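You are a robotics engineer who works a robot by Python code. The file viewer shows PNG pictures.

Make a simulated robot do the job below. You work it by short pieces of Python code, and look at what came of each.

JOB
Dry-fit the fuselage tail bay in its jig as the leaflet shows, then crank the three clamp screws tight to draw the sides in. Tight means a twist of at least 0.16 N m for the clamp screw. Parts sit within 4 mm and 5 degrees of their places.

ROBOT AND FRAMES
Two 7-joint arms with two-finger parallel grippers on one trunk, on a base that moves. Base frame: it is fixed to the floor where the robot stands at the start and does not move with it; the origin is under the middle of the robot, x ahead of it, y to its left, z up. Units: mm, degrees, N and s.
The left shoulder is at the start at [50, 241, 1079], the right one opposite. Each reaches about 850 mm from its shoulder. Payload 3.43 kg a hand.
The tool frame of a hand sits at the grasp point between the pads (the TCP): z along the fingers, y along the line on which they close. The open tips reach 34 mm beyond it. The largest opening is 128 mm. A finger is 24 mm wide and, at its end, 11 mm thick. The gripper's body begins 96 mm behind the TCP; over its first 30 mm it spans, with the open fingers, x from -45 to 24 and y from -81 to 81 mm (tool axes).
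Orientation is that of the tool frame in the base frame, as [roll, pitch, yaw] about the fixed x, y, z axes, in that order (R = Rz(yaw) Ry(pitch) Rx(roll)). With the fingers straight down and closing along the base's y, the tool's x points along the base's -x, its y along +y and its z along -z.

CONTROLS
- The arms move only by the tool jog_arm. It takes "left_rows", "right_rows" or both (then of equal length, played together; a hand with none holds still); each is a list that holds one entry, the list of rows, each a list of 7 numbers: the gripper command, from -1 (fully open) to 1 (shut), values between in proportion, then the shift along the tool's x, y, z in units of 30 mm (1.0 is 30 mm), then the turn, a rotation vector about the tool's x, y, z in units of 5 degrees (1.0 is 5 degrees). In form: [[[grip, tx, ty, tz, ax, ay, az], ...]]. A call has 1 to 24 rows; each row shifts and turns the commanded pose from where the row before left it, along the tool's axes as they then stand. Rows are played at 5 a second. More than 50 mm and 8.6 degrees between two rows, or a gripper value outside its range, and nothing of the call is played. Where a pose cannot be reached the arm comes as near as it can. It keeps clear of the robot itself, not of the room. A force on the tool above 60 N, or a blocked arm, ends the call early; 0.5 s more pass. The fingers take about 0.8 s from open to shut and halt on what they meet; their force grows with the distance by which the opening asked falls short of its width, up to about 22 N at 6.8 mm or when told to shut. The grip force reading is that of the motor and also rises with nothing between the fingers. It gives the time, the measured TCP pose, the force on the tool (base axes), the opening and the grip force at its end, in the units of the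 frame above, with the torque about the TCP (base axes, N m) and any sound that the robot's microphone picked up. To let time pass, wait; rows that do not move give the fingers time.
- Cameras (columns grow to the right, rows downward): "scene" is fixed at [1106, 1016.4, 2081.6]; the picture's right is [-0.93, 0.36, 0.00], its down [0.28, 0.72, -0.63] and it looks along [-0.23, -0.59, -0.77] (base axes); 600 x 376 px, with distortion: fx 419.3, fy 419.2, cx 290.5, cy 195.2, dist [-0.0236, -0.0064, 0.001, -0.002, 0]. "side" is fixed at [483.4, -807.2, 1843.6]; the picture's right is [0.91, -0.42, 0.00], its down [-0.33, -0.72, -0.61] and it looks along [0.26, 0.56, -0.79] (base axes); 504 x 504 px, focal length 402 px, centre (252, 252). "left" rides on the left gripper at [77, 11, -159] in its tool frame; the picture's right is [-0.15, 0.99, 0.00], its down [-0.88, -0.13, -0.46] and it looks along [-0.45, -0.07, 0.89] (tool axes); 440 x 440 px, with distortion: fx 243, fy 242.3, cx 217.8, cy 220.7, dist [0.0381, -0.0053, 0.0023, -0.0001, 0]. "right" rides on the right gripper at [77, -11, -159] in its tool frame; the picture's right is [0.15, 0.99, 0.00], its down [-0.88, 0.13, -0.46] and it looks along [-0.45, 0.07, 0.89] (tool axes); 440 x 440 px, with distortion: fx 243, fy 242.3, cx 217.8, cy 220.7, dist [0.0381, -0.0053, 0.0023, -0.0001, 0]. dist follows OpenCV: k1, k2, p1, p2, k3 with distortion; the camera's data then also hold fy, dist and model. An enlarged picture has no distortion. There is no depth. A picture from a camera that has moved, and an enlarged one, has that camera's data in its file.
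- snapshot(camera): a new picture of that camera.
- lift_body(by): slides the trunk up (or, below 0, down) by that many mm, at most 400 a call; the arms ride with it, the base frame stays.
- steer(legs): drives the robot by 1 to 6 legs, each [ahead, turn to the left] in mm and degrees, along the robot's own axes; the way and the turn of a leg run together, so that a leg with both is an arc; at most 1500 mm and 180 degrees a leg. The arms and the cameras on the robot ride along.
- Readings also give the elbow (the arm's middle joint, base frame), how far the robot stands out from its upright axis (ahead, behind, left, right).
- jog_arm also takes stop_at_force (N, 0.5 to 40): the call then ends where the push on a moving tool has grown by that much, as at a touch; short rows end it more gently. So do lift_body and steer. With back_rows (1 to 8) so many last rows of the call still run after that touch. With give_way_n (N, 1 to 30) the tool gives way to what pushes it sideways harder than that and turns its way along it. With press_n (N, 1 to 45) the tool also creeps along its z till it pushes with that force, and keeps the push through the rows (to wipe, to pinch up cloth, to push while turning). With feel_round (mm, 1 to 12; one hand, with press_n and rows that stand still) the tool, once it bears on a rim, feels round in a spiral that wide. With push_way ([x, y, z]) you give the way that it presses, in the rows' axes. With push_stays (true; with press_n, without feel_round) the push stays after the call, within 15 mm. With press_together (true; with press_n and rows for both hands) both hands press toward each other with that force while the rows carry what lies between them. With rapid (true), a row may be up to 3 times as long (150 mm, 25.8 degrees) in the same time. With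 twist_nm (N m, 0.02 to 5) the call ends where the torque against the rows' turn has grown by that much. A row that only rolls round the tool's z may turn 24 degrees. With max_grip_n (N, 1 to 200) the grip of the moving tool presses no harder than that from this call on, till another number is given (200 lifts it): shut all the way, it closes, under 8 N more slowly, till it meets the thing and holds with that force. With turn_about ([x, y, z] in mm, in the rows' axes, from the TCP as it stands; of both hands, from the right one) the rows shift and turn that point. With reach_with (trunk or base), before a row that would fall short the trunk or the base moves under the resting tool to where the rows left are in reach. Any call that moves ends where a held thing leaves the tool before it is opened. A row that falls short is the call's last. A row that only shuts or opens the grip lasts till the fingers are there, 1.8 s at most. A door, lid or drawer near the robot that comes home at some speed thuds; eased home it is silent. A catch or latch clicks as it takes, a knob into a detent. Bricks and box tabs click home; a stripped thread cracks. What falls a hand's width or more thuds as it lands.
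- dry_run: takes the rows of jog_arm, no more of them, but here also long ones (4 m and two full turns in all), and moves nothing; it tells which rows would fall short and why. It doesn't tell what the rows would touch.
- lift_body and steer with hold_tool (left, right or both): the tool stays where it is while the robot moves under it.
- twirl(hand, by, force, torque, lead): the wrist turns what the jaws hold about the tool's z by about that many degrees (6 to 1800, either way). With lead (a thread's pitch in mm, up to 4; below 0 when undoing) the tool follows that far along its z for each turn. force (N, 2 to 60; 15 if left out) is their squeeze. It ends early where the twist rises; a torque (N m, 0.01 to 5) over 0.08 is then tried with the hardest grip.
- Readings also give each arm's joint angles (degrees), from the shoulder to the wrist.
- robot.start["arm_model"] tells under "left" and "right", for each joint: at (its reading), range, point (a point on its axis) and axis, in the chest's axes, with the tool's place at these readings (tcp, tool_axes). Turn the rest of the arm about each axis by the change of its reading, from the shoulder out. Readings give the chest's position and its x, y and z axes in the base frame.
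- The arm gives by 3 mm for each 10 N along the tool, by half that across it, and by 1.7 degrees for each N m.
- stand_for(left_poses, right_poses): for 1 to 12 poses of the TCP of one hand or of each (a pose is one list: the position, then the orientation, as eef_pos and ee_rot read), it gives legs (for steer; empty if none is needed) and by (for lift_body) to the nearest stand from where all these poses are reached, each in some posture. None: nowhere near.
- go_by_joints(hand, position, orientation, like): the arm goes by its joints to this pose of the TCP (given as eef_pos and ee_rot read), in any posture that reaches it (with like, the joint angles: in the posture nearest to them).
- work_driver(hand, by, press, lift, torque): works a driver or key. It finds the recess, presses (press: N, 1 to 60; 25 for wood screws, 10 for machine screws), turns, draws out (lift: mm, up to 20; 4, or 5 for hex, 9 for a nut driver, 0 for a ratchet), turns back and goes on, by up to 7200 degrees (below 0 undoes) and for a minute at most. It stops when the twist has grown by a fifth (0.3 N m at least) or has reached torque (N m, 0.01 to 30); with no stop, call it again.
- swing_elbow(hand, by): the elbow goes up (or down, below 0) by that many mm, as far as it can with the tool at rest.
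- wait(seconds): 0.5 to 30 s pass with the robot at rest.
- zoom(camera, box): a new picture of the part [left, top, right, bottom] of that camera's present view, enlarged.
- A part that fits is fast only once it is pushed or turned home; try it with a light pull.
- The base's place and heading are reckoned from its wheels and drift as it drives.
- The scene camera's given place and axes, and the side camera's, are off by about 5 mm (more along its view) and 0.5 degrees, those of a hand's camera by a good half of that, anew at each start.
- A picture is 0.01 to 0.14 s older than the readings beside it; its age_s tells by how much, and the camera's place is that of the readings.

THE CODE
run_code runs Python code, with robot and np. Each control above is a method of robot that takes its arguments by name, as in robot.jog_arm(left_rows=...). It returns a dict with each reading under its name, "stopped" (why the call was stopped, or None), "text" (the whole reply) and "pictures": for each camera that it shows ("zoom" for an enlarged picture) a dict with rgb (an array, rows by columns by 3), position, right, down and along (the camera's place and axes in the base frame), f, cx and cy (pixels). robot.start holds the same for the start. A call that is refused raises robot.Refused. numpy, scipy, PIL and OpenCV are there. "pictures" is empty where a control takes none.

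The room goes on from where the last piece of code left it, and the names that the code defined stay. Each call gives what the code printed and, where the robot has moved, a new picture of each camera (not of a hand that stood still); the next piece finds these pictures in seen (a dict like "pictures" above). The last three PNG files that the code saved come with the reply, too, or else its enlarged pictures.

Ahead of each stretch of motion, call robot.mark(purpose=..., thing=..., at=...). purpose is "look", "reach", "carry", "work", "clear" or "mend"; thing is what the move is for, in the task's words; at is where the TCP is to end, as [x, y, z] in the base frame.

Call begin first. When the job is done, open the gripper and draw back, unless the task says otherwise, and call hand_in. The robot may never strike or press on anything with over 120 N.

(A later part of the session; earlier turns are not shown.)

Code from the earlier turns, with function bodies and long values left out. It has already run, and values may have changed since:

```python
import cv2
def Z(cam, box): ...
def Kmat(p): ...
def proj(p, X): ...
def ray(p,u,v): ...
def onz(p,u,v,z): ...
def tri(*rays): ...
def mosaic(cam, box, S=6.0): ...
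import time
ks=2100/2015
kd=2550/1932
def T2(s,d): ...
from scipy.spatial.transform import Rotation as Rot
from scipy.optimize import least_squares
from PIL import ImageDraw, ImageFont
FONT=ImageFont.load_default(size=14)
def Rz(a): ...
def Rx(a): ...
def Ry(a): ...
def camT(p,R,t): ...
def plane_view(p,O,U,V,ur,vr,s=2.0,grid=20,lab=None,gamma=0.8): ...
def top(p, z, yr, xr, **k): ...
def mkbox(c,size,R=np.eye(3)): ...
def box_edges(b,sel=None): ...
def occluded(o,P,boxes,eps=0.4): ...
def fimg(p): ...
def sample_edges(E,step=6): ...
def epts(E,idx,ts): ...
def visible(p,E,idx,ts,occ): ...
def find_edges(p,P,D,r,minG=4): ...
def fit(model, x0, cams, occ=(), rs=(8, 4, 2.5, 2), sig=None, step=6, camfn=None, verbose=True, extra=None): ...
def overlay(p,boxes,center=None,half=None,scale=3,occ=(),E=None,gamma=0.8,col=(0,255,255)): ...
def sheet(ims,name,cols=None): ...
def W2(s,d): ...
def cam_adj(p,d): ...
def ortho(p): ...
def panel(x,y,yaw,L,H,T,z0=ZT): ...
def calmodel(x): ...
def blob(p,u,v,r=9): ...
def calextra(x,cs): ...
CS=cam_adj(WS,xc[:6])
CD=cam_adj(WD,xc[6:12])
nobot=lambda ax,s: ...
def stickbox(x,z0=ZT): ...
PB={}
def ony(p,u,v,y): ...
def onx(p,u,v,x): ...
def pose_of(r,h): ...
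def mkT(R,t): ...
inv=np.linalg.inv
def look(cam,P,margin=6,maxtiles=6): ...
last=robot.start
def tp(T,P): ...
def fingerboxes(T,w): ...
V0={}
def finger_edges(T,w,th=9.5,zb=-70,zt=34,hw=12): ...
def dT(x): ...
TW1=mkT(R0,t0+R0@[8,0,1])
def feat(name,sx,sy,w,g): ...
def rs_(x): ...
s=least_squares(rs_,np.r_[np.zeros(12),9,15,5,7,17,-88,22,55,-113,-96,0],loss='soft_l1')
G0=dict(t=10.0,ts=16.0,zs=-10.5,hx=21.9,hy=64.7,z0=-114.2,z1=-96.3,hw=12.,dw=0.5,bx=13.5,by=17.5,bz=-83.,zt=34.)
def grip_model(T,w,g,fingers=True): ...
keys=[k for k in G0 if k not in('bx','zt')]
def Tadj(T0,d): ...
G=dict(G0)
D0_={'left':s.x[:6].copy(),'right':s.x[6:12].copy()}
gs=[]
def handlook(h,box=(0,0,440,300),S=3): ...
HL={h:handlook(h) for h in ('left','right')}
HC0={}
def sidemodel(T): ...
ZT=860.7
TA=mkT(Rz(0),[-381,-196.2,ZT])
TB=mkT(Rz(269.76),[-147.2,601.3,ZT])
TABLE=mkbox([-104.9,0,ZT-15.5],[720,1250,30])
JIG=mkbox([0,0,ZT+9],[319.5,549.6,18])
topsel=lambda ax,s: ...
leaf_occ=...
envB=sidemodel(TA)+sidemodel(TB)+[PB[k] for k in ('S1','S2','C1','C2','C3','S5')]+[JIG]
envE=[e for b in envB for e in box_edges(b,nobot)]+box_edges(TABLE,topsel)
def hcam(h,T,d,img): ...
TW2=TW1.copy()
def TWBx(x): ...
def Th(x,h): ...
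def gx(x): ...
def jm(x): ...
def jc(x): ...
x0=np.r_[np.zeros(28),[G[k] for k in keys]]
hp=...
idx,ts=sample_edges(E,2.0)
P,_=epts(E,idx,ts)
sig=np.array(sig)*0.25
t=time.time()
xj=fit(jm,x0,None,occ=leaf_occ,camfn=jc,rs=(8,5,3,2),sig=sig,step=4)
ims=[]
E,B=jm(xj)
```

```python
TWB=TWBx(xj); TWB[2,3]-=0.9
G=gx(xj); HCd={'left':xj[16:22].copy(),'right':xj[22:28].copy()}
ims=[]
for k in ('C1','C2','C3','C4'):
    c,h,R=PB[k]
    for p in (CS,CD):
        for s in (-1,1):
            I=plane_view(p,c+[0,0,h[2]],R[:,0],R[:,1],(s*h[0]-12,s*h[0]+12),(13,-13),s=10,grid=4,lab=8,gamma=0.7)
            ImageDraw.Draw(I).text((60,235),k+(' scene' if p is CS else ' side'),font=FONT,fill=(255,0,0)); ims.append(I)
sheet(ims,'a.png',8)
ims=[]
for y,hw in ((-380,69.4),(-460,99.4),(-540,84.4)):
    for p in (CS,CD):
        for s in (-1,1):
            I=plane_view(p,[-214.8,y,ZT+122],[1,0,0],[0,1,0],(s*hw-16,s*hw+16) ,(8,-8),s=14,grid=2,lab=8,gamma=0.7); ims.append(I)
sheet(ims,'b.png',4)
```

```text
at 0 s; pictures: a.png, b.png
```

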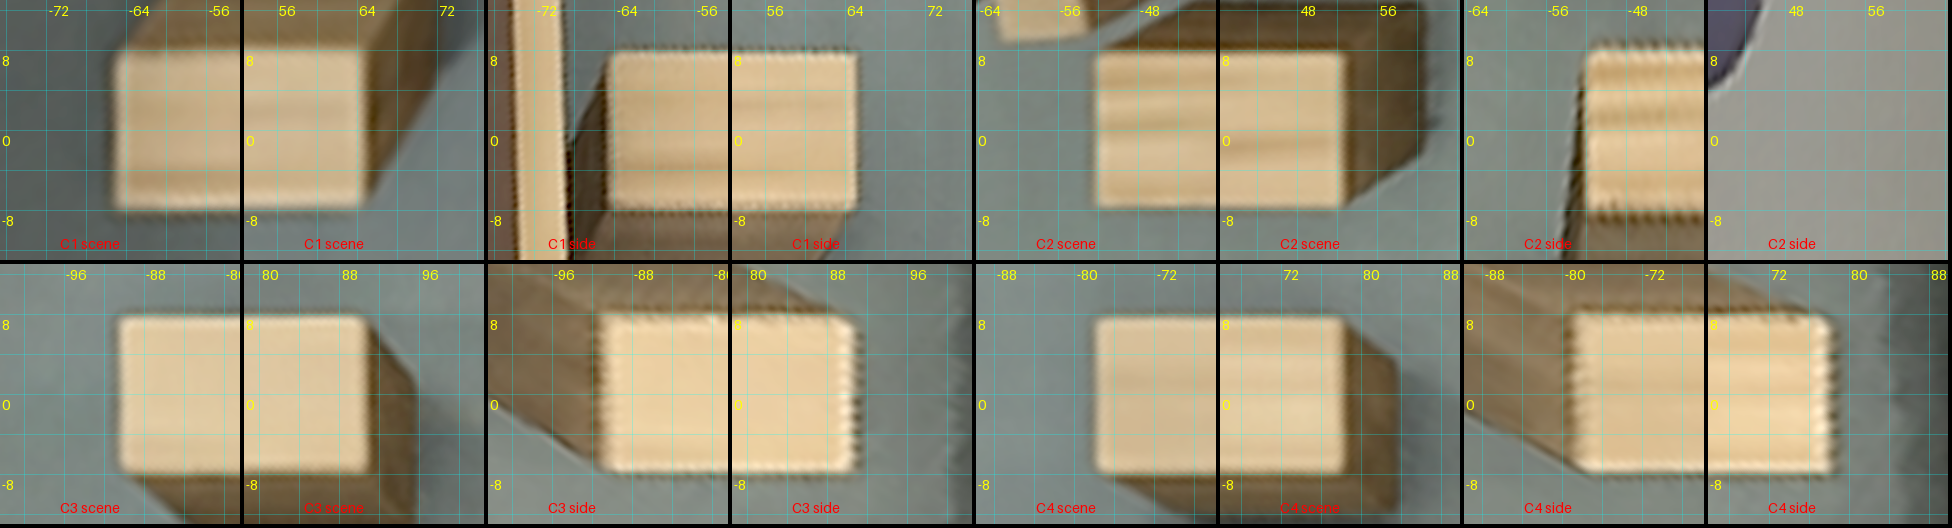

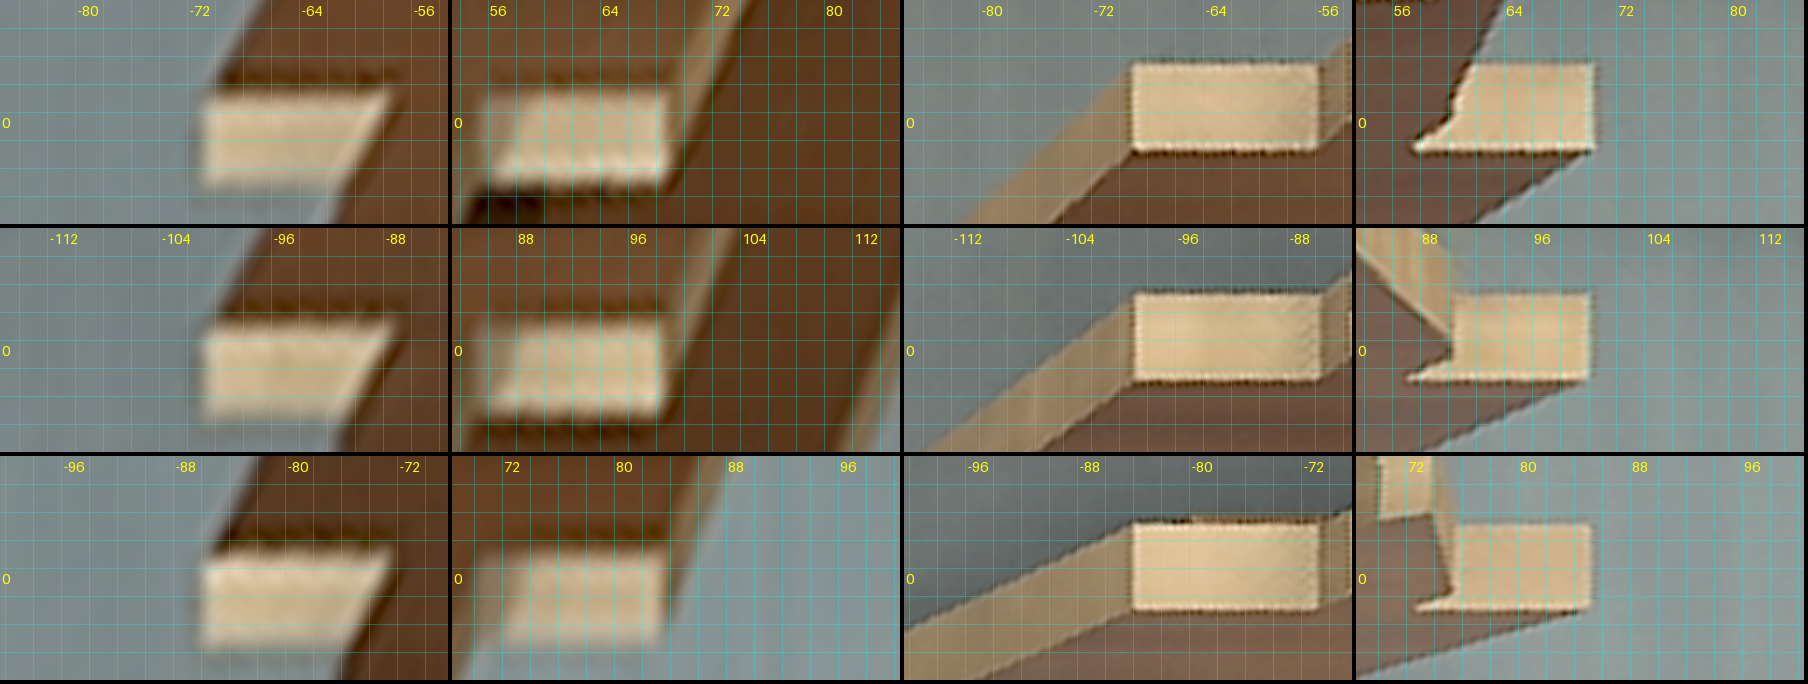

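```python
AM=robot.start['arm_model']
ARM={}
for h in ('left','right'):
    m=AM[h]; ax=np.array(m['axis']); ax/=np.linalg.norm(ax,axis=1)[:,None]
    u,_,vt=np.linalg.svd(np.array(m['tool_axes']).T)
    ARM[h]=dict(at=np.array(m['at']),rng=np.array(m['range']),pt=np.array(m['point']),ax=ax,T=mkT(u@vt,m['tcp']))
def rodr(a,th):
    K=np.array([[0,-a[2],a[1]],[a[2],0,-a[0]],[-a[1],a[0],0]]); return np.eye(3)+np.sin(th)*K+(1-np.cos(th))*K@K
def fk(h,q):
    A=ARM[h]; T=np.eye(4); P=[];W=[]
    for i in range(7):
        P.append(T[:3,:3]@A['pt'][i]+T[:3,3]); W.append(T[:3,:3]@A['ax'][i])
        R=rodr(A['ax'][i],np.radians(q[i]-A['at'][i])); T=T@mkT(R,A['pt'][i]-R@A['pt'][i])
    return T@A['T'],np.array(P),np.array(W)
def perr(T,Tg): return np.r_[Tg[:3,3]-T[:3,3],Rot.from_matrix(Tg[:3,:3]@T[:3,:3].T).as_rotvec()*200]
def ik(h,Tg,q0,it=40,mid=0.02):
    q=np.array(q0,float); rng=ARM[h]['rng']; c=rng.mean(1); hw=(rng[:,1]-rng[:,0])/2
    for k in range(it):
        T,P,W=fk(h,q); e=perr(T,Tg)
        if np.linalg.norm(e)<0.05 and k>3: break
        J=np.vstack([np.cross(W,T[:3,3]-P).T,W.T*200]); free=np.ones(7,bool)
        for _ in range(3):
            Jf=J*free; Ji=Jf.T@inv(Jf@Jf.T+25*np.eye(6)); s=(q-c)/hw
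            dq=Ji@(e*min(1,60/(np.linalg.norm(e)+1e-9)))+(np.eye(7)-Ji@Jf)@(-mid*s**5*free)*(k<it-8)
            qn=q+np.degrees(dq); bad=((qn<rng[:,0])|(qn>rng[:,1]))&free
            if not bad.any(): break
            free&=~bad
        q=np.clip(qn,rng[:,0],rng[:,1])
    T,P,W=fk(h,q); return q,np.linalg.norm(perr(T,Tg))
def chestW(x,y,hd,z): return mkT(Rz(hd),[x,y,z])
def chest_now(r=None):
    r=r or last; return TWB@mkT(np.array(r['chest axes']).T,r['chest position'])
def toolR(zdir,xhint):
    z=np.array(zdir,float); z/=np.linalg.norm(z); x=np.array(xhint,float); x-=z*(x@z); x/=np.linalg.norm(x)
    return np.column_stack([x,np.cross(z,x),z])
def down(az,tilt=0):
    # tool pointing down, leaning its tip by tilt toward the heading az; the camera is on the side away from az
    return Rz(az)@Ry(-tilt)@np.diag([-1.,1,-1])
def tipT(p,R): return mkT(R,np.array(p,float)-34*R[:,2])
print(down(0,30)); print(chest_now()); 
for h in ARM: print(h,(chest_now()@fk(h,last[h+'_joint angles'])[0])[:3,3],(TWB@pose_of(last,h))[:3,3])
from scipy.spatial.transform import Slerp
def path(Ts,v=38.,w=7.0,blend=45.,ease=True,vend=None):
    # corner-rounded path through poses, resampled to rows (max v mm, w deg per row)
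    P=np.array([T[:3,3] for T in Ts]); Rs=Rot.from_matrix([T[:3,:3] for T in Ts])
    d=np.array([max(np.linalg.norm(P[i+1]-P[i]),np.degrees((Rs[i].inv()*Rs[i+1]).magnitude())*v/w,1e-3) for i in range(len(Ts)-1)])
    s=np.r_[0,np.cumsum(d)]; sl=Slerp(s,Rs)
    def lin(t): return np.array([np.interp(t,s,P[:,k]) for k in range(3)]),sl(np.clip(t,0,s[-1]))
    def at(t):
        for i in range(1,len(Ts)-1):
            b=min(blend,d[i-1]*0.5,d[i]*0.5)
            if abs(t-s[i])<b:
                u=(t-s[i]+b)/(2*b); (pa,ra),(pb,rb)=lin(s[i]-b),lin(s[i]+b)
                r1=Slerp([0,1],Rot.concatenate([ra,Rs[i]]))(u); r2=Slerp([0,1],Rot.concatenate([Rs[i],rb]))(u)
                return (1-u)**2*pa+2*u*(1-u)*P[i]+u*u*pb,Slerp([0,1],Rot.concatenate([r1,r2]))(u)
        return lin(t)
    L=s[-1]
    for n in range(1,200):
        k=np.arange(n)+0.5; wts=np.minimum(1,np.minimum(k/1.8+0.15,(n-k)/(vend or 2.5)+0.08)) if ease else np.ones(n)
        if wts.sum()*v>=L: break
    ts=np.cumsum(wts)/wts.sum()*L
    out=[]
    for t in ts:
        p,r=at(min(t,L)); out.append(mkT(r.as_matrix(),p))
    return out
def sim(h,Ts,C,q0,verbose=True):
    Ci=inv(C); q=np.array(q0,float); Q=[];Er=[];El=[]
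    for T in Ts:
        q,e=ik(h,Ci@T,q); Q.append(q); Er.append(e); El.append(tp(C,fk(h,q)[1][[1,3,5]]))
    Q=np.array(Q); rng=ARM[h]['rng']
    if verbose: print(h,'rows',len(Ts),'maxerr %.1f'%max(Er),'margin',np.minimum(Q-rng[:,0],rng[:,1]-Q).min(0).round(0),'end q',q.round(0),'elbow z min %.0f'%min(e[1][2] for e in El))
    return Q,np.array(Er),np.array(El)
```

```text
[[-0.87  0.    0.5 ]
 [ 0.    1.    0.  ]
 [-0.5   0.   -0.87]]
[[   0.97    0.25    0.   -889.27]
 [  -0.25    0.97    0.    210.94]
 [   0.      0.      1.   1079.5 ]
 [   0.      0.      0.      1.  ]]
left [-367.7   298.28 1156.42] [-367.58  299.02 1156.3 ]
right [-578.96 -101.31 1223.46] [-578.3  -101.42 1224.6 ]
at 0 s; pictures: none, as the robot has not moved
```

```python
ZJ=878.8
def W3(s,d): 
    X,e=tri(ray(CS,s[0]*ks,s[1]*ks),ray(CD,d[0]*kd,d[1]*kd)); return X.round(1),np.round(e,1)
print('rear post top',W3((909,590),(838,550)),W3((1044,765),(707,410)))
print('rack blocks',W3((1062,436),(742,932)),W3((920,504),(858,853)))
FP=[]
for y in (-170,0,170):
    o=np.array([79.1-0.0875*y,y,ZJ]); R=Rz(5)
    def mdl(x):
        b=mkbox(o+Rz(5)@[x[0],x[1],x[4]/2],[x[2],x[3],x[4]],Rz(5)); return box_edges(b),[b]
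    x=fit(mdl,[31.5,0,24,38,100],[CS,CD],rs=(8,4,2.5,2),sig=[3,3,3,3,10],step=2); print(y,x); FP.append(mdl(x)[1][0])
ims=[]
for b in FP:
    c,h,R=b
    ims.append(plane_view(CS,[*(c+R[:,0]*h[0])[:2],ZJ],R[:,1],[0,0,1],(-22,22),(105,55),s=7,grid=5,lab=10))
    ims.append(plane_view(CD,[*(c-R[:,0]*h[0])[:2],ZJ],R[:,1],[0,0,1],(-22,22),(105,55),s=7,grid=5,lab=10))
sheet(ims,'a.png',6)
ims=[plane_view(CD,[179,0,ZT],[0,1,0],[0,0,1],(-480,-290),(140,-10),s=4,grid=10,lab=50),plane_view(CS,[179,0,ZT],[0,1,0],[0,0,1],(-480,-290),(140,-10),s=4,grid=10,lab=50)]
ims+=[plane_view(CD,[0,-388,ZT],[1,0,0],[0,0,1],(130,230),(140,-10),s=4,grid=10,lab=50),plane_view(CS,[0,-333,ZT],[1,0,0],[0,0,1],(130,230),(140,-10),s=4,grid=10,lab=50)]
sheet(ims,'b.png',2)
```

```text
rear post top (array([-113.6,    0.3,  989.5]), array([1.4, 1.4])) (array([-98.5, 167.9, 989.5]), array([1.1, 1.1]))
rack blocks (array([-321.2, -143.2,  902.6]), array([14.6, 14.6])) (array([-214.7, -145. ,  894.6]), array([1.1, 1.1]))
n [242, 223] med|res| 0.13 inl 0.96
-170 [31.94  0.25 23.98 40.11 96.75]
n [240, 225] med|res| 0.15 inl 0.96
0 [31.93  0.19 23.92 40.19 96.98]
n [222, 218] med|res| 0.16 inl 0.98
170 [31.99  0.25 23.89 40.16 97.03]
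at 0 s; pictures: a.png, b.png
```

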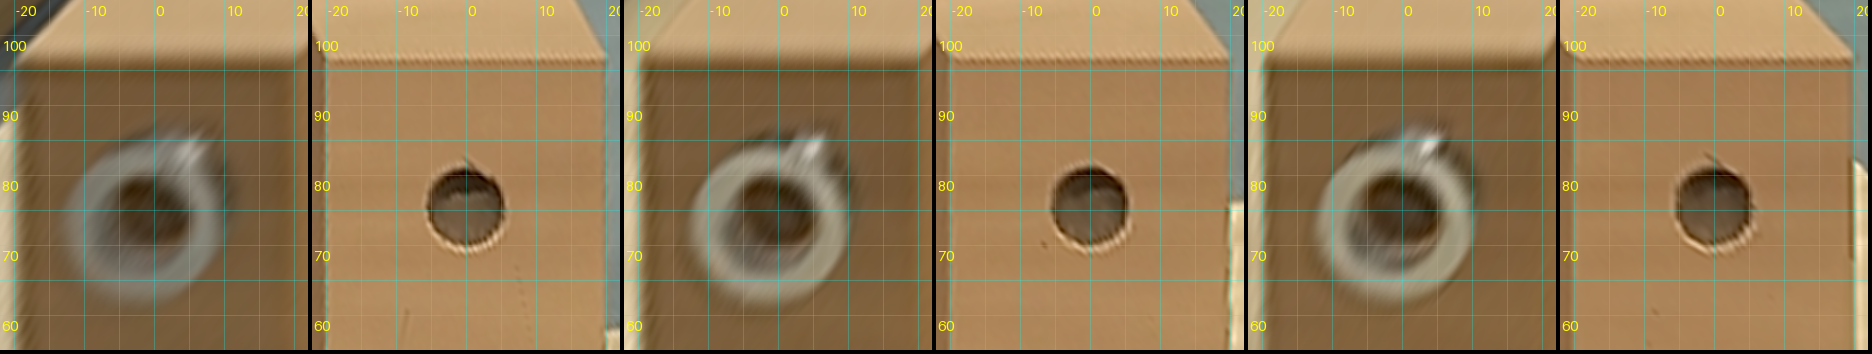

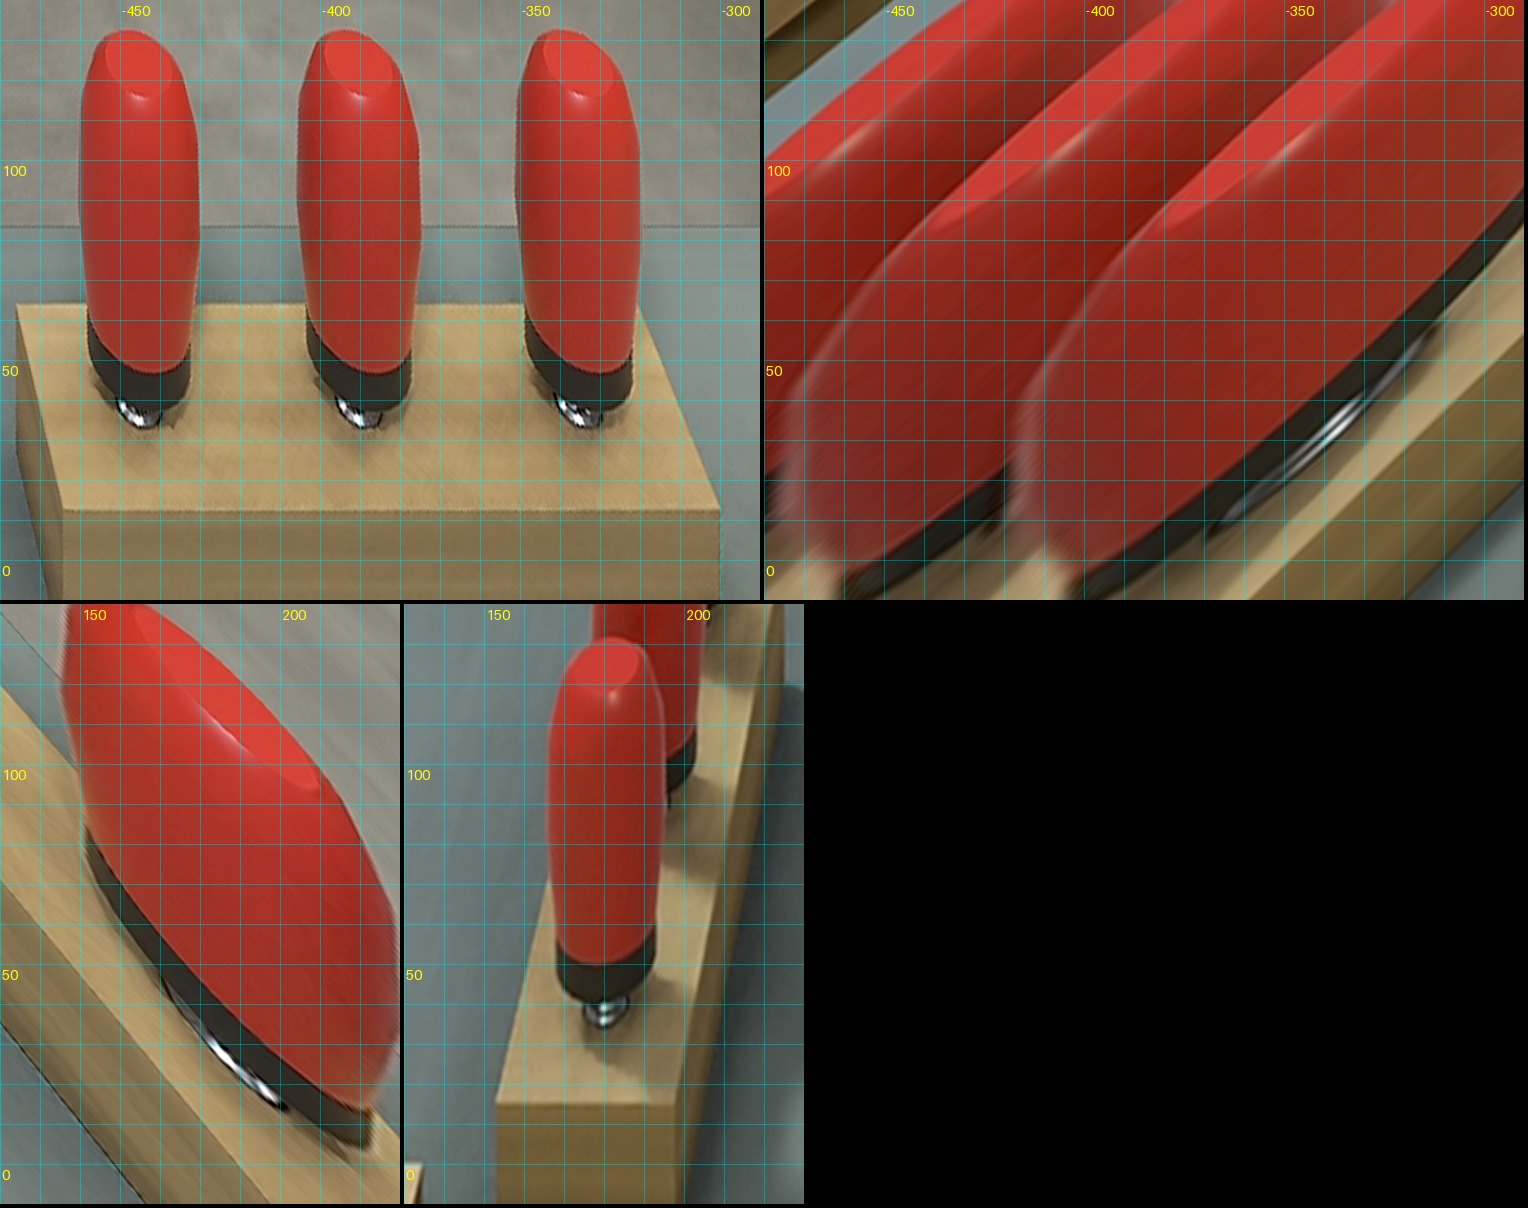

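```python
ENV={}
ENV['table']=TABLE; ENV['jig']=JIG
for i,y in enumerate((-170,0,170)):
    ENV['fpost%d'%i]=FP[i]; ENV['rpost%d'%i]=mkbox([-99.1+0.0875*y-14,y,ZJ+55.5],[28,36,111],Rz(-5))
    o=np.array([79.1-0.0875*y,y,ZJ])
    for s in (-1,1): ENV['cblk%d%d'%(i,s)]=mkbox(o+Rz(5)@[10.5,s*22.5,10],[15,10.5,20],Rz(5))
    ENV['cledge%d'%i]=mkbox(o+Rz(5)@[17.7,0,10],[4.5,28,20],Rz(5))
for y in (-218,-75,75,218):
    for s in (-1,1): ENV['g%d%d'%(y,s)]=mkbox([-10,y+s*13.8,ZJ+3.5],[40,10,7])
for y in (-128,128):
    ENV['ro%d'%y]=mkbox([-99.6+0.0875*y-9,y,ZJ+10],[17.5,35.5,20],Rz(-5)); ENV['ri%d'%y]=mkbox([-81.9+0.0875*y+7,y,ZJ+6],[14,35.5,12],Rz(-5))
    ENV['fo%d'%y]=mkbox([81.8-0.0875*y+8,y,ZJ+10],[16,35.5,20],Rz(5)); ENV['fi%d'%y]=mkbox([61.5-0.0875*y-7,y,ZJ+6],[14,35.5,12],Rz(5))
for s in (-1,1):
    for t_ in (-1,1): ENV['stop%d%d'%(s,t_)]=mkbox([-10+t_*(83-0.0875*s*248),s*248.7,ZJ+9],[20,15,18])
for i,b in enumerate(leaf_occ[:2]): ENV['leaf%d'%i]=b
for y in (157,407):
    ENV['leafs%d'%y]=mkbox([-335,y,985],[30,4,255],Ry(8)); ENV['leaft%d'%y]=mkbox([-300,y,930],[100,4,140])
for i,x in enumerate((-215,-249,-309,-343)):
    for y in (-145,25): ENV['rack%d%d'%(i,y)]=mkbox([x,y,ZT+17],[16,40,34])
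FORM={'Fn':(-380.3,138.8),'Fw':(-460.4,198.8),'Fm':(-540.4,168.8)}
def formermodel(T,w):
    R=T[:3,:3]; return [mkbox(tp(T,[0,0,60.8]),[w,6,121.6],R),mkbox(tp(T,[0,0,140]),[w*0.62,6,42],R),mkbox(tp(T,[0,0,165]),[w*0.25,6,11],R)]
OBJ={}
for k,(y,w) in FORM.items():
    OBJ[k]=mkT(np.eye(3),[-215.1,y,ZT])
    for s in (-1,1): ENV['frack%s%d'%(k,s)]=mkbox([-215,y+s*11.5,ZT+17],[92,16,34])
for x in (-125,103): ENV['batten%d'%x]=mkbox([x,423,ZT+4],[15,252,8])
ENV['srack']=mkbox([180.3,-390.3,ZT+20],[45,165,40])
for i,y in enumerate((-335.3,-390.3,-445.3)): OBJ['W%d'%i]=mkT(np.eye(3),[180.3,y,ZT])
OBJ['A']=TA; OBJ['B']=TB
for k,b in PB.items(): OBJ[k]=mkT(b[2],b[0])
def boxes_of(k,T=None):
    T=OBJ[k] if T is None else T; R=T[:3,:3]
    if k in 'AB': return sidemodel(T)+[mkbox(tp(T,[8,y+s*9,75]),[12,11,118],R) for y in (-170.7,0,170.7) for s in (-1,1)]
    if k[0]=='F': return formermodel(T,FORM[k][1])
    if k[0]=='W': return [mkbox(tp(T,[0,0,87.5]),[28,28,75],R),mkbox(tp(T,[0,0,25]),[9,9,50],R)]
    return [(T[:3,3].copy(),PB[k][1],R)]
def allboxes(skip=()):
    out=[(k,b) for k,b in ENV.items() if k not in skip]
    for k in OBJ:
        if k not in skip and k not in HELD.values(): out+=[(k,b) for b in boxes_of(k)]
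    return out
HELD={}; GRASP={}
def surf(b,step=12):
    c,h,R=b; g=[np.linspace(-a,a,max(2,int(np.ceil(2*a/step))+1)) for a in h]
    X=np.stack(np.meshgrid(*g,indexing='ij'),-1).reshape(-1,3); X=X[(np.abs(np.abs(X)-h)<1e-6).any(1)]
    return X@R.T+c
def sdist(P,b):
    c,h,R=b; q=np.abs((P-c)@R)-h
    return np.linalg.norm(np.maximum(q,0),axis=1)+np.minimum(q.max(1),0)
_gp={}
def grip_pts(h,w):
    key=(h,round(w))
    if key not in _gp:
        F=[mkbox([0,s*(w/2+5.7),12],[24,11,44]) for s in (-1,1)]+[mkbox([0,s*(w/2+8.7),-53],[25,17,86]) for s in (-1,1)]
        Bd=[mkbox([0,0,-120],[48,129,48]),mkbox([-33,0,-122],[26,36,52]),mkbox([0,0,-190],[84,84,100]),mkbox([85,11 if h=='left' else -11,-170],[40,40,40])]
        _gp[key]=(np.vstack([surf(b,6) for b in F]),np.vstack([surf(b,10) for b in Bd]))
    return _gp[key]
def clear(h,Ts,w,held=None,skip=(),El=None,thr=25,extra=()):
    Bs=allboxes(skip)+list(extra); res={}
    ws=np.broadcast_to(w,len(Ts))
    if held: Hp=np.vstack([surf(b,8) for b in boxes_of(held[0],held[1])])
    for i,T in enumerate(Ts):
        f,b_=grip_pts(h,ws[i]); sets={'fing':(tp(T,f),0),'body':(tp(T,b_),0)}
        if held: sets['held']=(tp(T,Hp),0)
        if El is not None:
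            s_,e_,w_=El[i]; u=np.linspace(0,1,12)[:,None]
            sets['upper']=(s_+(e_-s_)*u,70); sets['fore']=(e_+(w_-e_)*u,52)
        for n,(P,r) in sets.items():
            lo,hi=P.min(0),P.max(0); cc=(lo+hi)/2; rad=np.linalg.norm(hi-lo)/2
            for k,b in Bs:
                if held and k==held[0]: continue
                if sdist(cc[None],b)[0]>rad+r+thr: continue
                d=sdist(P,b).min()-r
                if d<thr and d<res.get((n,k),(1e9,))[0]: res[n,k]=(round(float(d),1),i)
    print('   near:',', '.join('%s-%s %.1f@%d'%(n,k,d,i) for (n,k),(d,i) in sorted(res.items(),key=lambda a:a[1][0])[:12]))
def up(T,dz=0,dx=0,dy=0):
    T=T.copy(); T[:3,3]+=[dx,dy,dz]; return T
def back(T,d): return T@mkT(np.eye(3),[0,0,-d])
def now(h): return TWB@pose_of(last,h)
# grasp of the rear side B: tip 28 mm under the top edge, beside the middle ribs
gB=tipT(tp(TB,[0,-32,150-30]),down(-0.24,25))
gS2=tipT([*OBJ['S2'][:2,3],ZT+3],down(92.44,0))
print(gB[:3,3],gS2[:3,3])
C0=chest_now()
TsL=path([now('left'),up(back(gB,60),110,-60,-40),up(gB,70),gB])
Q,Er,El=sim('left',TsL,C0,last['left_joint angles']); clear('left',TsL,np.linspace(128,36,len(TsL)),El=El); qL=Q[-1]
for az in (92.44,-87.56):
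    g=tipT([*OBJ['S2'][:2,3],ZT+3],down(az,0))
    TsR=path([now('right'),up(g,170,-70),up(g,60,-5),g])
    Q,Er,El=sim('right',TsR,C0,last['right_joint angles']); clear('right',TsR,np.interp(np.arange(len(TsR)),[0,6],[128,36]),El=El,thr=40)
```

```text
[-193.57  601.49 1011.51] [-431.99  183.94  897.7 ]
left rows 15 maxerr 0.0 margin [32. 55. 42. 56. 74.  0.  4.] end q [ 118.   64. -104.   65.  -90.   81. -165.] elbow z min 1147
   near: fing-leaf0 -1.3@0, fing-B 7.8@14, fing-leafs407 13.8@1
right rows 22 maxerr 286.1 margin [ 17.   0.  52.  31.  27.   0. 130.] end q [-44. 147.  84. 113. 123. -94. -29.] elbow z min 1257
   near: fing-table 3.5@21, fing-S2 11.3@20, body-leaft157 16.9@21, body-leafs157 17.8@21, fing-leaf1 24.8@21, fing-leafs157 37.6@21
right rows 17 maxerr 174.4 margin [ 0.  0. 38. 22. 23.  0. 16.] end q [-44. 147.  54. 122. 117. -37. 146.] elbow z min 1191
   near: fing-table 3.5@16, fing-S2 11.3@15, body-leaft157 16.9@16, body-leafs157 17.8@16, fing-leaf1 24.8@16, fing-leafs157 37.6@16
at 0 s; pictures: none, as the robot has not moved
```

```python
rng_=np.random.default_rng(0)
def sols(h,T,C,n=60,show=8):
    Tg=inv(C)@T; R=ARM[h]['rng']; out=[]
    for _ in range(n):
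        q,e=ik(h,Tg,R[:,0]+rng_.random(7)*(R[:,1]-R[:,0]),it=70,mid=0.1)
        if e<0.5 and not any(np.abs(q-o).max()<25 for o in out): out.append(q)
    out.sort(key=lambda q:-np.minimum(q-R[:,0],R[:,1]-q).min())
    for q in out[:show]: print('   ',q.round(0),'margin %.0f'%np.minimum(q-R[:,0],R[:,1]-q).min(),'elbow(chest)',fk(h,q)[1][3].round(0))
    return out
for az in (92.44,-87.56):
    print('S2',az); sols('right',tipT([*OBJ['S2'][:2,3],ZT+3],down(az,0)),C0)
print('B'); sols('left',gB,C0)
print('front, right arm'); sols('right',mkT(down(0),[450,-200,-150]),np.eye(4))
print('front, left arm'); _=sols('left',mkT(down(0),[450,200,-150]),np.eye(4))
```

```text
S2 92.44
    [100.  -5. -94.  71. 101. -89. -32.] margin 18 elbow(chest) [ 353. -196.   54.]
    [ 107.   -6. -102.   71.  -69.   83.  146.] margin 17 elbow(chest) [ 345. -191.   85.]
    [ 88.  -6. -76.  71. -97. 102. 148.] margin 13 elbow(chest) [ 356. -190.   -7.]
    [ 122.  -12. -124.   71.  -43.   69.  136.] margin 11 elbow(chest) [ 309. -159.  150.]
S2 -87.56
    [104.  -5. -98.  71. -74.  86. -33.] margin 18 elbow(chest) [ 349. -194.   71.]
    [ 110.   -7. -107.   71.  115.  -80.  145.] margin 16 elbow(chest) [ 339. -187.   99.]
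    [  87.   -6.  -75.   71.   82. -103.  148.] margin 12 elbow(chest) [ 356. -189.  -12.]
B
    [ 124.   63. -115.   65.   95.  -78.   14.] margin 32 elbow(chest) [185. 509.  81.]
    [126.   5. 119.  65.  62.  64. 132.] margin 28 elbow(chest) [303. 286. 174.]
    [101.  64. -77.  65.  78. -88.  14.] margin 27 elbow(chest) [200. 511.  33.]
    [ 123.    3.  113.   65. -111.  -68.  -50.] margin 26 elbow(chest) [313. 277. 161.]
    [103.   1.  81.  65. -78. -88. -52.] margin 24 elbow(chest) [351. 266.  73.]
    [-45. 121.  46.  65. 105. -71.  13.] margin 21 elbow(chest) [181. 500. 110.]
    [ 96.   3.  68.  65. 114.  96. 131.] margin 19 elbow(chest) [356. 276.  37.]
    [-35. 130.  20.  65. 124. -61.   8.] margin 17 elbow(chest) [183. 475. 156.]
front, right arm
    [106.  44. -95. 103. 103. -93.  58.] margin 22 elbow(chest) [ 276. -444.   64.]
    [  91.   44.  -75.  103.  -86.  105. -120.] margin 10 elbow(chest) [ 288. -441.    8.]
    [  86.   43.  -70.  103.   92. -108.   60.] margin 7 elbow(chest) [ 291. -437.   -8.]
    [ -51.  142.   55.  103.  -62.   76. -128.] margin 5 elbow(chest) [ 255. -420.  150.]
    [-46. 145.  47. 103. 123. -71.  49.] margin 2 elbow(chest) [ 249. -406.  173.]
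front, left arm
    [ 124.   41. -118.  103.  -67.   80. -126.] margin 29 elbow(chest) [261. 430. 129.]
    [ 113.   44. -105.  103.  107.  -88.   57.] margin 27 elbow(chest) [270. 441.  90.]
    [  99.   45.  -86.  103.  -81.   99. -121.] margin 16 elbow(chest) [282. 444.  37.]
    [  87.   43.  -70.  103.   92. -108.   60.] margin 7 elbow(chest) [291. 437.  -8.]
    [ -46.  145.   47.  103.  -57.   71. -131.] margin 2 elbow(chest) [248. 405. 174.]
    [-45. 146.  46. 103. 123. -70.  49.] margin 1 elbow(chest) [248. 403. 176.]
at 0 s; pictures: none, as the robot has not moved
```

```python
gS2=tipT([*OBJ['S2'][:2,3],ZT+3],down(92.44,0))
preS2=up(gS2,190,-70,-20)
q1,e=ik('right',inv(C0)@preS2,[100,-5,-94,71,101,-89,-32],it=80); print(q1,e)
q0=np.array(last['right_joint angles'])
def jpath(h,q0,q1,C,n=21):
    Ts=[];El=[]
    for u in np.linspace(0,1,n):
        T,P,W=fk(h,q0+(q1-q0)*u); Ts.append(C@T); El.append(tp(C,P[[1,3,5]]))
    return Ts,np.array(El)
Ts,El=jpath('right',q0,q1,C0)
for T,e in list(zip(Ts,El))[::2]: print(T[:3,3].round(0),T[:3,2].round(2),e[1].round(0))
clear('right',Ts,128,El=El,thr=80)
CMD={h:pose_of(last,h) for h in ARM}; GR={'left':-1.,'right':-1.}
def gcmd(w): return float(np.clip(1-2*w/128.,-1,1))
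def mkrows(h,TsW,ws=None,start=None):
    T=CMD[h] if start is None else start; rows=[]; Bi=inv(TWB)
    for i,Tw in enumerate(TsW):
        Tb=Bi@Tw; D=inv(T)@Tb
        g=GR[h] if ws is None else gcmd(np.broadcast_to(ws,len(TsW))[i])
        rows.append([g,*(D[:3,3]/30).tolist(),*(np.degrees(Rot.from_matrix(D[:3,:3]).as_rotvec())/5).tolist()]); T=Tb
    return rows
TsL=path([now('left'),up(now('left'),35,-35,20),up(back(gB,70),110,-50,-30),up(gB,70),gB])
Q,Er,El=sim('left',TsL,C0,last['left_joint angles']); clear('left',TsL,np.linspace(128,36,len(TsL)),El=El)
print(robot.dry_run(left_rows=[mkrows('left',TsL)])['text'])
TsR=path([now('right'),preS2])
print(robot.dry_run(right_rows=[mkrows('right',TsR)])['text'])
```

```text
[ 118.64    0.89  -79.99   74.79  115.98 -106.26  -26.79] 0.005888650176725479
[-579. -101. 1223.] [ 0.  0. -1.] [-819. -217. 1317.]
[-624. -212. 1244.] [ 0.17  0.1  -0.98] [-902. -262. 1292.]
[-672. -297. 1222.] [ 0.32  0.24 -0.92] [-961. -298. 1234.]
[-689. -344. 1165.] [ 0.42  0.41 -0.81] [-982. -324. 1158.]
[-663. -347. 1103.] [ 0.44  0.59 -0.68] [-960. -340. 1085.]
[-604. -304. 1062.] [ 0.36  0.74 -0.57] [-901. -342. 1032.]
[-536. -222. 1054.] [ 0.2   0.83 -0.53] [-820. -328. 1015.]
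[-489. -113. 1072.] [ 0.01  0.81 -0.59] [-736. -295. 1037.]
[-475.    2. 1093.] [-0.12  0.65 -0.75] [-670. -242. 1091.]
[-486.  100. 1100.] [-0.13  0.37 -0.92] [-635. -172. 1162.]
[-502.  164. 1088.] [ 0.  0. -1.] [-636.  -89. 1231.]
   near: fing-A 37.5@15, fing-leaf0 64.3@18, fing-leafs157 78.5@19
left rows 16 maxerr 0.0 margin [27. 53. 37. 56. 77.  0.  3.] end q [ 121.   63. -110.   65.  -87.   79. -166.] elbow z min 1154
   near: fing-B 7.8@15, fing-leaf0 15.2@0
every row is in reach
right hand would fall short: row 3, 4, 5, 6, 7, 8, 9, 10, 11, 12, 13, 14, 15, 16 (row 3: joint 2, 6 at its end (1 is at the shoulder); short by 10.0 mm and 3.0 degrees; another posture of the arm reaches the last pose; with reach_with the robot looks for a place from which the rows are in reach)
at 0 s; pictures: scene, side
```

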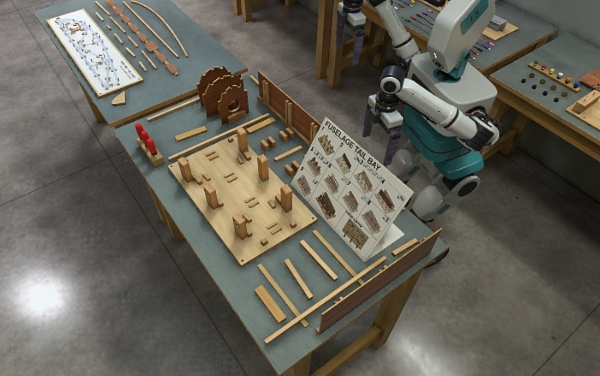

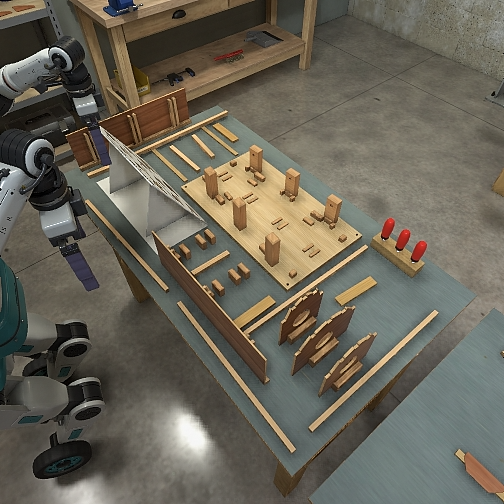

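```python
GOAL={'B':mkT(Rz(-5),[-96.6,0.2,ZJ]),'A':mkT(Rz(185),[78.4,0.2,ZJ])}
GB=inv(TB)@gB; GS2=inv(OBJ['S2'])@gS2
C0h=up(C0,150)
qL=Q[-1]
carL=mkT(down(5,25),[450,330,65]); carR=mkT(down(5,0),[440,-260,-45])
TsL=path([up(gB,150),up(gB,285,-60),C0h@carL]); QL,Er,El=sim('left',TsL,C0h,qL); clear('left',TsL,4,held=('B',inv(GB)),El=El,thr=40)
qS,e=ik('right',inv(C0)@gS2,q1)
TsR=path([up(gS2,150),up(gS2,270,-40),C0h@carR]); QR,Er,El=sim('right',TsR,C0h,qS); clear('right',TsR,12,held=('S2',inv(GS2)),El=El,thr=40)
C1_=chestW(-665,-200,0,1229)
pB=GOAL['B']@GB
TsL=path([C1_@carL,mkT(down(35,25),[-150,20,1270]),up(pB,150),up(pB,30),pB]); QL2,Er,El=sim('left',TsL,C1_,QL[-1]); clear('left',TsL,4,held=('B',inv(GB)),El=El,thr=40)
stS2=mkT(Rz(0),[-100,-338,ZT+8]); p2=stS2@GS2
TsR=path([C1_@carR,up(p2,215),up(p2,40),p2]); QR2,Er,El=sim('right',TsR,C1_,QR[-1]); clear('right',TsR,12,held=('S2',inv(GS2)),El=El,thr=40,extra=[('Bp',b) for b in boxes_of('B',GOAL['B'])])
for az in (90,):
    gA=tipT(tp(TA,[0,0,150-13]),down(az,0))
    TsL=path([pB,up(pB,70),up(gA,80),gA]); QL3,Er,El=sim('left',TsL,C1_,QL2[-1]); clear('left',TsL,30,El=El,thr=40)
for az in (88.62,-91.38):
    gS1=tipT([*OBJ['S1'][:2,3],ZT+3],down(az,0)); GS1=inv(OBJ['S1'])@gS1
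    TsR=path([p2,up(p2,200),up(gS1,200),gS1]); QR3,Er,El=sim('right',TsR,C1_,QR2[-1]); clear('right',TsR,30,El=El,thr=40,skip=('A',))
    p1=mkT(Rz(0 if az>0 else 180),[-70,-500,ZT+8])@GS1
    TsR=path([gS1,up(gS1,200),up(p1,200),p1]); QR4,Er,El=sim('right',TsR,C1_,QR3[-1]); clear('right',TsR,12,held=('S1',inv(GS1)),El=El,thr=40,skip=('A',))
```

```text
left rows 12 maxerr 0.0 margin [32. 83. 38. 43. 75. 12.  7.] end q [ 138.   60.  -97.  101.  -78.  102. -134.] elbow z min 1307
   near: held-leaf0 16.5@11, held-leafs407 30.4@11
right rows 20 maxerr 0.0 margin [ 46.  19.  47.  46.  48.  12. 129.] end q [ 124.   49. -100.   97.  114. -103.   43.] elbow z min 1293
   near: held-leaf0 11.7@10, held-leafs157 27.9@11
left rows 18 maxerr 0.0 margin [33. 29. 30. 43. 82.  9. 42.] end q [ 106.    8. -117.   64.  -82.   94.  -44.] elbow z min 1307
   near: held-jig 0.1@17, held-rpost0 0.4@13, held-rpost1 0.4@13, held-rpost2 0.4@13, held-ri-128 0.6@16, held-ri128 0.6@16, held-ro-128 1.2@17, held-ro128 1.2@17, held-stop-1-1 1.6@17, held-stop1-1 1.7@16, fing-rpost1 13.5@17, held-leaf0 13.7@0
right rows 13 maxerr 0.0 margin [ 48.  43.  39.  49.  51.  13. 126.] end q [  89.   20. -108.   66.   97.  -73.   45.] elbow z min 1217
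   near: held-table 0.5@12, fing-table 3.1@12, fing-S4 7.6@12, held-S4 14.9@12, held-frackFn1 16.8@10, held-srack 17.4@10, body-Fn 18.1@12, held-W0 25.9@8, fing-K2 26.4@11, held-A 26.6@11, held-K2 32.1@12, held-Fn 33.3@7
left rows 14 maxerr 0.0 margin [ 49.  31.  31.  23.  83.  15. 125.] end q [ 116.   12. -103.  121.  -72.   71.   13.] elbow z min 1314
   near: fing-A 3.2@13, fing-rpost1 28.1@0
right rows 25 maxerr 12.7 margin [ 56.  43.  25.   0.  49.  22. 126.] end q [  96.   39. -122.  143.   69.  -70.   17.] elbow z min 1225
   near: fing-S4 2.8@0, fing-table 3.5@24, fing-S1 9.2@24, fing-K2 21.4@0, fing-Fn 32.7@10, body-Fn 33.3@0, fing-jig 37.0@0
right rows 25 maxerr 13.3 margin [ 43.  55.  29.   1.  46.  24. 149.] end q [  90.   32. -111.   56.  102.  -72.   22.] elbow z min 1220
   near: held-table 0.5@24, fing-table 3.2@24, held-frackFw-1 14.1@23, held-frackFm1 14.9@24, held-srack 21.2@24, body-Fw 24.4@24, body-Fm 25.8@24, held-Fw 29.6@14, held-Fn 29.7@11, held-Fm 31.4@24, fing-Fw 32.3@13, held-W2 34.7@22
right rows 26 maxerr 70.8 margin [12. 41.  3.  0. 32. 22.  2.] end q [ 131.   36. -144.  144.   99.  -45.  170.] elbow z min 1225
   near: fing-S4 2.4@0, fing-table 3.5@25, fing-S1 9.2@25, fing-K2 21.2@0, fing-Fn 32.7@10, body-Fn 32.9@0, fing-jig 37.0@0
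right rows 26 maxerr 58.4 margin [16. 41.  3.  0. 35. 25.  1.] end q [  90.   32. -112.   56.  103.  -72.   22.] elbow z min 1222
   near: held-table 0.5@25, fing-table 3.2@25, held-frackFw-1 14.1@24, held-frackFm1 14.9@25, held-srack 21.2@23, body-Fw 24.4@25, body-Fm 25.8@25, held-Fw 28.2@19, held-Fm 29.7@10, fing-Fw 32.3@14, held-W2 34.7@21, held-frackFw1 37.1@23
at 0 s; pictures: none, as the robot has not moved
```

```python
EST={h:now(h) for h in ARM}; WID={'left':128.,'right':128.}
def rows_for(h,Ts,ws=None):
    T=EST[h]; rows=[]
    ws=np.broadcast_to(WID[h] if ws is None else ws,len(Ts))
    for Tw,w in zip(Ts,ws):
        D=inv(T)@Tw; rows.append([gcmd(w),*(D[:3,3]/30).tolist(),*(np.degrees(Rot.from_matrix(D[:3,:3]).as_rotvec())/5).tolist()]); T=Tw
    return rows,ws
def dpose(Ta,Tb): return np.r_[Tb[:3,3]-Ta[:3,3],np.degrees(Rot.from_matrix(Tb[:3,:3]@Ta[:3,:3].T).as_rotvec())]
def report(hs=('left','right')):
    print('t %.1f'%last['t'],'stopped:',last['stopped'],'| chest',chest_now()[:3,3].round(1),[l for l in last['text'].split('\n') if 'sound' in l.lower() or 'short' in l.lower()])
    for h in hs:
        print(' ',h,now(h)[:3,3].round(1),'read-est',dpose(EST[h],now(h)).round(1),'w',last[h+'_width'],'gf',last[h+'_grip_force'],'F',(TWB[:3,:3]@last[h+'_wrist_force']).round(1),'M',(TWB[:3,:3]@last[h+'_ft_torque']).round(2),'q',np.round(last[h+'_joint angles']).astype(int).tolist(),'elb',tp(TWB,last[h+'_elbow']).round(0))
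def move(left=None,right=None,lw=None,rw=None,quiet=False,**kw):
    global last
    plan={}
    n=max(len(left or []),len(right or []))
    for h,Ts,ws in (('left',left,lw),('right',right,rw)):
        if Ts is None: continue
        ws=np.broadcast_to(WID[h] if ws is None else ws,len(Ts)); ws=np.r_[ws,[ws[-1]]*(n-len(Ts))]; Ts=list(Ts)+[Ts[-1]]*(n-len(Ts))
        plan[h]=(Ts,)+rows_for(h,Ts,ws)
    k=int(np.ceil(n/24)); cuts=np.linspace(0,n,k+1).round().astype(int)
    for a,b in zip(cuts[:-1],cuts[1:]):
        before={h:now(h) for h in plan}; est0=dict(EST)
        last=robot.jog_arm(**{h+'_rows':[plan[h][1][a:b]] for h in plan},**kw)
        for h in plan:
            WID[h]=float(plan[h][2][b-1])
            if last['stopped']: EST[h]=est0[h]@inv(before[h])@now(h)
            else: EST[h]=plan[h][0][b-1]
        if last['stopped']: break
    if not quiet: report(list(plan))
    return last
def dry(h,Ts):
    rows,_=rows_for(h,Ts); out=[]
    if len(rows)>24:
        ii=np.linspace(len(Ts)/24-1,len(Ts)-1,24).round().astype(int); rows,_=rows_for(h,[Ts[i] for i in ii])
    import contextlib
    t=robot.dry_run(**{h+'_rows':[rows]})['text']; print('dry:',t); return t.startswith('every')
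def mark(purpose,thing,T): robot.mark(purpose=purpose,thing=thing,at=[round(float(v),1) for v in (inv(TWB)@T)[:3,3]])
def ramp(w0,w1,n,a=0,b=None): return np.interp(np.arange(n),[a-1,(n-1) if b is None else b],[w0,w1])
TsL=path([now('left'),up(now('left'),40,-35,20),up(back(gB,70),110,-50,-30),up(gB,85),up(gB,50)])
clear('left',TsL,ramp(128,36,len(TsL),1,8))
mark('reach','rear side panel',gB)
r=move(left=TsL,lw=ramp(128,36,len(TsL),1,8)); print(r['text'])
```

```text
near: fing-leaf0 14.9@0, fing-B 22.0@14
t 3.5 stopped: None | chest [-889.3  210.9 1079.4] []
  left [-194.7  600.5 1058.8] read-est [-1.1 -1.  -2.7  0.   0.1 -0. ] w 35.7 gf 0.1 F [0.2 0.8 0.4] M [-0.01  0.03  0.01] q [131, 58, -120, 59, -80, 81, -169] elb [-580.  644. 1190.]
t: 3.5
left_eef_pos: [574.4, 551.1, 1058.1]
left_ee_rot: [180.0, 24.9, -165.7]
left_wrist_force: [0.0, 0.8, 0.4]
left_ft_torque: [-0.02, 0.03, 0.01]
left_width: 35.7
left_grip_force: 0.1
left_joint angles: [131.1, 58.1, -120.4, 59.1, -80.0, 80.9, -168.7]
left_elbow: [190.1, 496.3, 1189.7]
right_eef_pos: [379.8, -224.9, 1223.8]
right_ee_rot: [179.7, 0.2, 179.9]
right_wrist_force: [0.6, -0.3, 0.4]
right_ft_torque: [0.0, 0.0, 0.02]
right_width: 128.0
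right_grip_force: 0.1
right_joint angles: [-26.2, 146.7, 65.7, 76.9, 137.9, -115.2, 43.2]
right_elbow: [175.4, -394.1, 1312.8]
left joints allow a turn about the tool's z of: [0.0, -340.0]
trunk travel left (down, up): [-250.0, 151.0]
robot x, y, heading: [-0.6, 0.7, -0.0]
stands out: [605.0, 280.0, 611.0, 469.0]
chest position: [0.3, -0.8, 1078.7]
chest axes: [[1.0, 0.0, 0.0], [0.0, 1.0, 0.0], [0.0, 0.0, 1.0]]
at 4 s; pictures: scene, left, side
```

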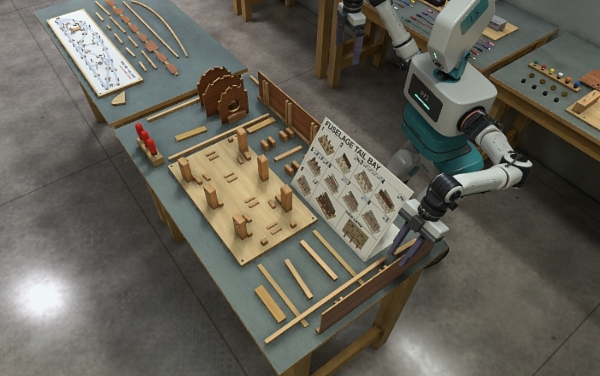

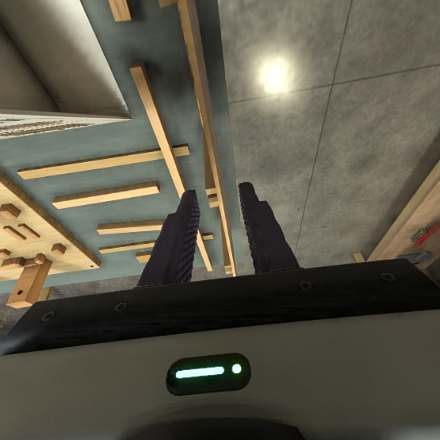

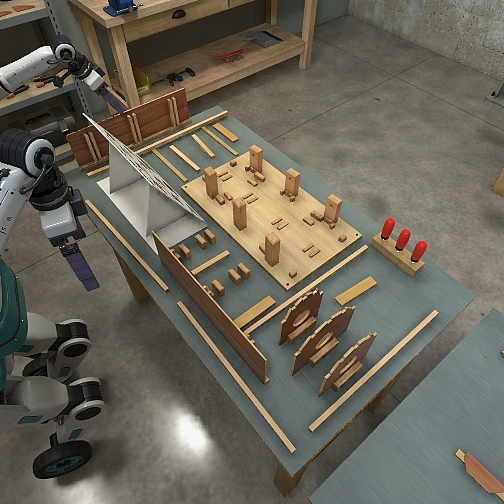

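```python
def env_edges(skip=()):
    E=box_edges(TABLE,topsel)+box_edges(JIG,topsel); 
    for k in OBJ:
        if k in skip or k in HELD.values(): continue
        if k in 'AB':
            bs=boxes_of(k); E+=box_edges(bs[0],nobot)+box_edges(bs[1],topsel)
        elif k[0] in 'SCK': E+=box_edges(boxes_of(k)[0],nobot)
        elif k[0]=='F': E+=box_edges(boxes_of(k)[0],lambda ax,s:ax==2)
    for i in range(3): E+=box_edges(ENV['fpost%d'%i],nobot)
    return E
def robot_occ():
    B=[]; C=chest_now()
    B.append(mkbox(tp(C,[10,0,-90]),[260,380,400],C[:3,:3])); B.append(mkbox(tp(C,[40,0,260]),[230,190,330],C[:3,:3]))
    for h in ARM:
        P=tp(C,fk(h,last[h+'_joint angles'])[1][[1,3,5]])
        for a,b,r in ((P[0],P[1],125),(P[1],P[2],95)):
            B.append(mkbox((a+b)/2,[r,r,np.linalg.norm(b-a)+90],toolR(b-a,[0.3,0.2,1])))
    return B
def scene_occ(skip=()):
    B=[b for k,b in allboxes(skip) if k!='table']
    for h,k in HELD.items():
        if k not in skip: B+=boxes_of(k,EST[h]@inv(GRASP[h]))
    return B
def hand_occ(hs=('left','right')): return [b for h in hs for b in grip_model(EST[h],last[h+'_width'],G)[1]]
VW={}
def locate(h,T0=None,fixed=True,hand=True,show=True,rs=(6,4,2.5,2),sig=(3,3,3,.3,.3,.3),cams=('scene','side')):
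    T0=now(h) if T0 is None else T0; w=last[h+'_width']; ims=[]; out={}
    other=[b for b in hand_occ([k for k in ARM if k!=h])]
    if fixed:
        P=tp(T0,[[x,y,z] for x in (-30,30) for y in (-70,70) for z in (-120,36)])
        V=[look(c,P,margin=4,maxtiles=2) for c in cams]; VW[h]=V
        mdl=lambda x: grip_model(Tadj(T0,x),w,G); occ=scene_occ()+robot_occ()+other
        x=fit(mdl,np.zeros(6),V,occ=occ,rs=rs,sig=np.array(sig)*0.3,step=1.5); print('  fixed cams: true-read',x); out['f']=Tadj(T0,x)
        E,B=mdl(x)
        for p in V:
            im=overlay(p,B,E=E,scale=1.6,occ=occ,gamma=0.65); ims.append(im)
    if hand:
        img=handlook(h,(0,0,440,290),S=2 if hand is True else hand); fimg(img); VW[h+'cam']=img
        E=env_edges(); occ=scene_occ()+other+grip_model(T0,w+1,G)[1]+[mkbox(tp(T0,[0,0,-110]),[50,135,32],T0[:3,:3])]
        cf=lambda x:[hcam(h,Tadj(T0,x),HCd[h],img)]
        x=fit(lambda x:(E,[]),np.zeros(6),None,occ=occ,camfn=cf,rs=rs,sig=np.array(sig)*0.3,step=5); print('  hand cam:   true-read',x); out['h']=Tadj(T0,x)
        ims.append(overlay(cf(x)[0],[],E=E,scale=1,occ=occ,gamma=0.7))
    if show: sheet(ims,'a.png')
    return out
t=time.time(); o=locate('left'); print(time.time()-t)
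```

```text
n [457, 327] med|res| 0.31 inl 0.89
  fixed cams: true-read [ 0.2   1.1   0.07 -0.15  0.34  0.03]
n [780] med|res| 0.13 inl 0.96
  hand cam:   true-read [ 0.32  1.39  1.4  -0.02  0.15 -0.04]
7.426961421966553
at 4 s; pictures: a.png
```

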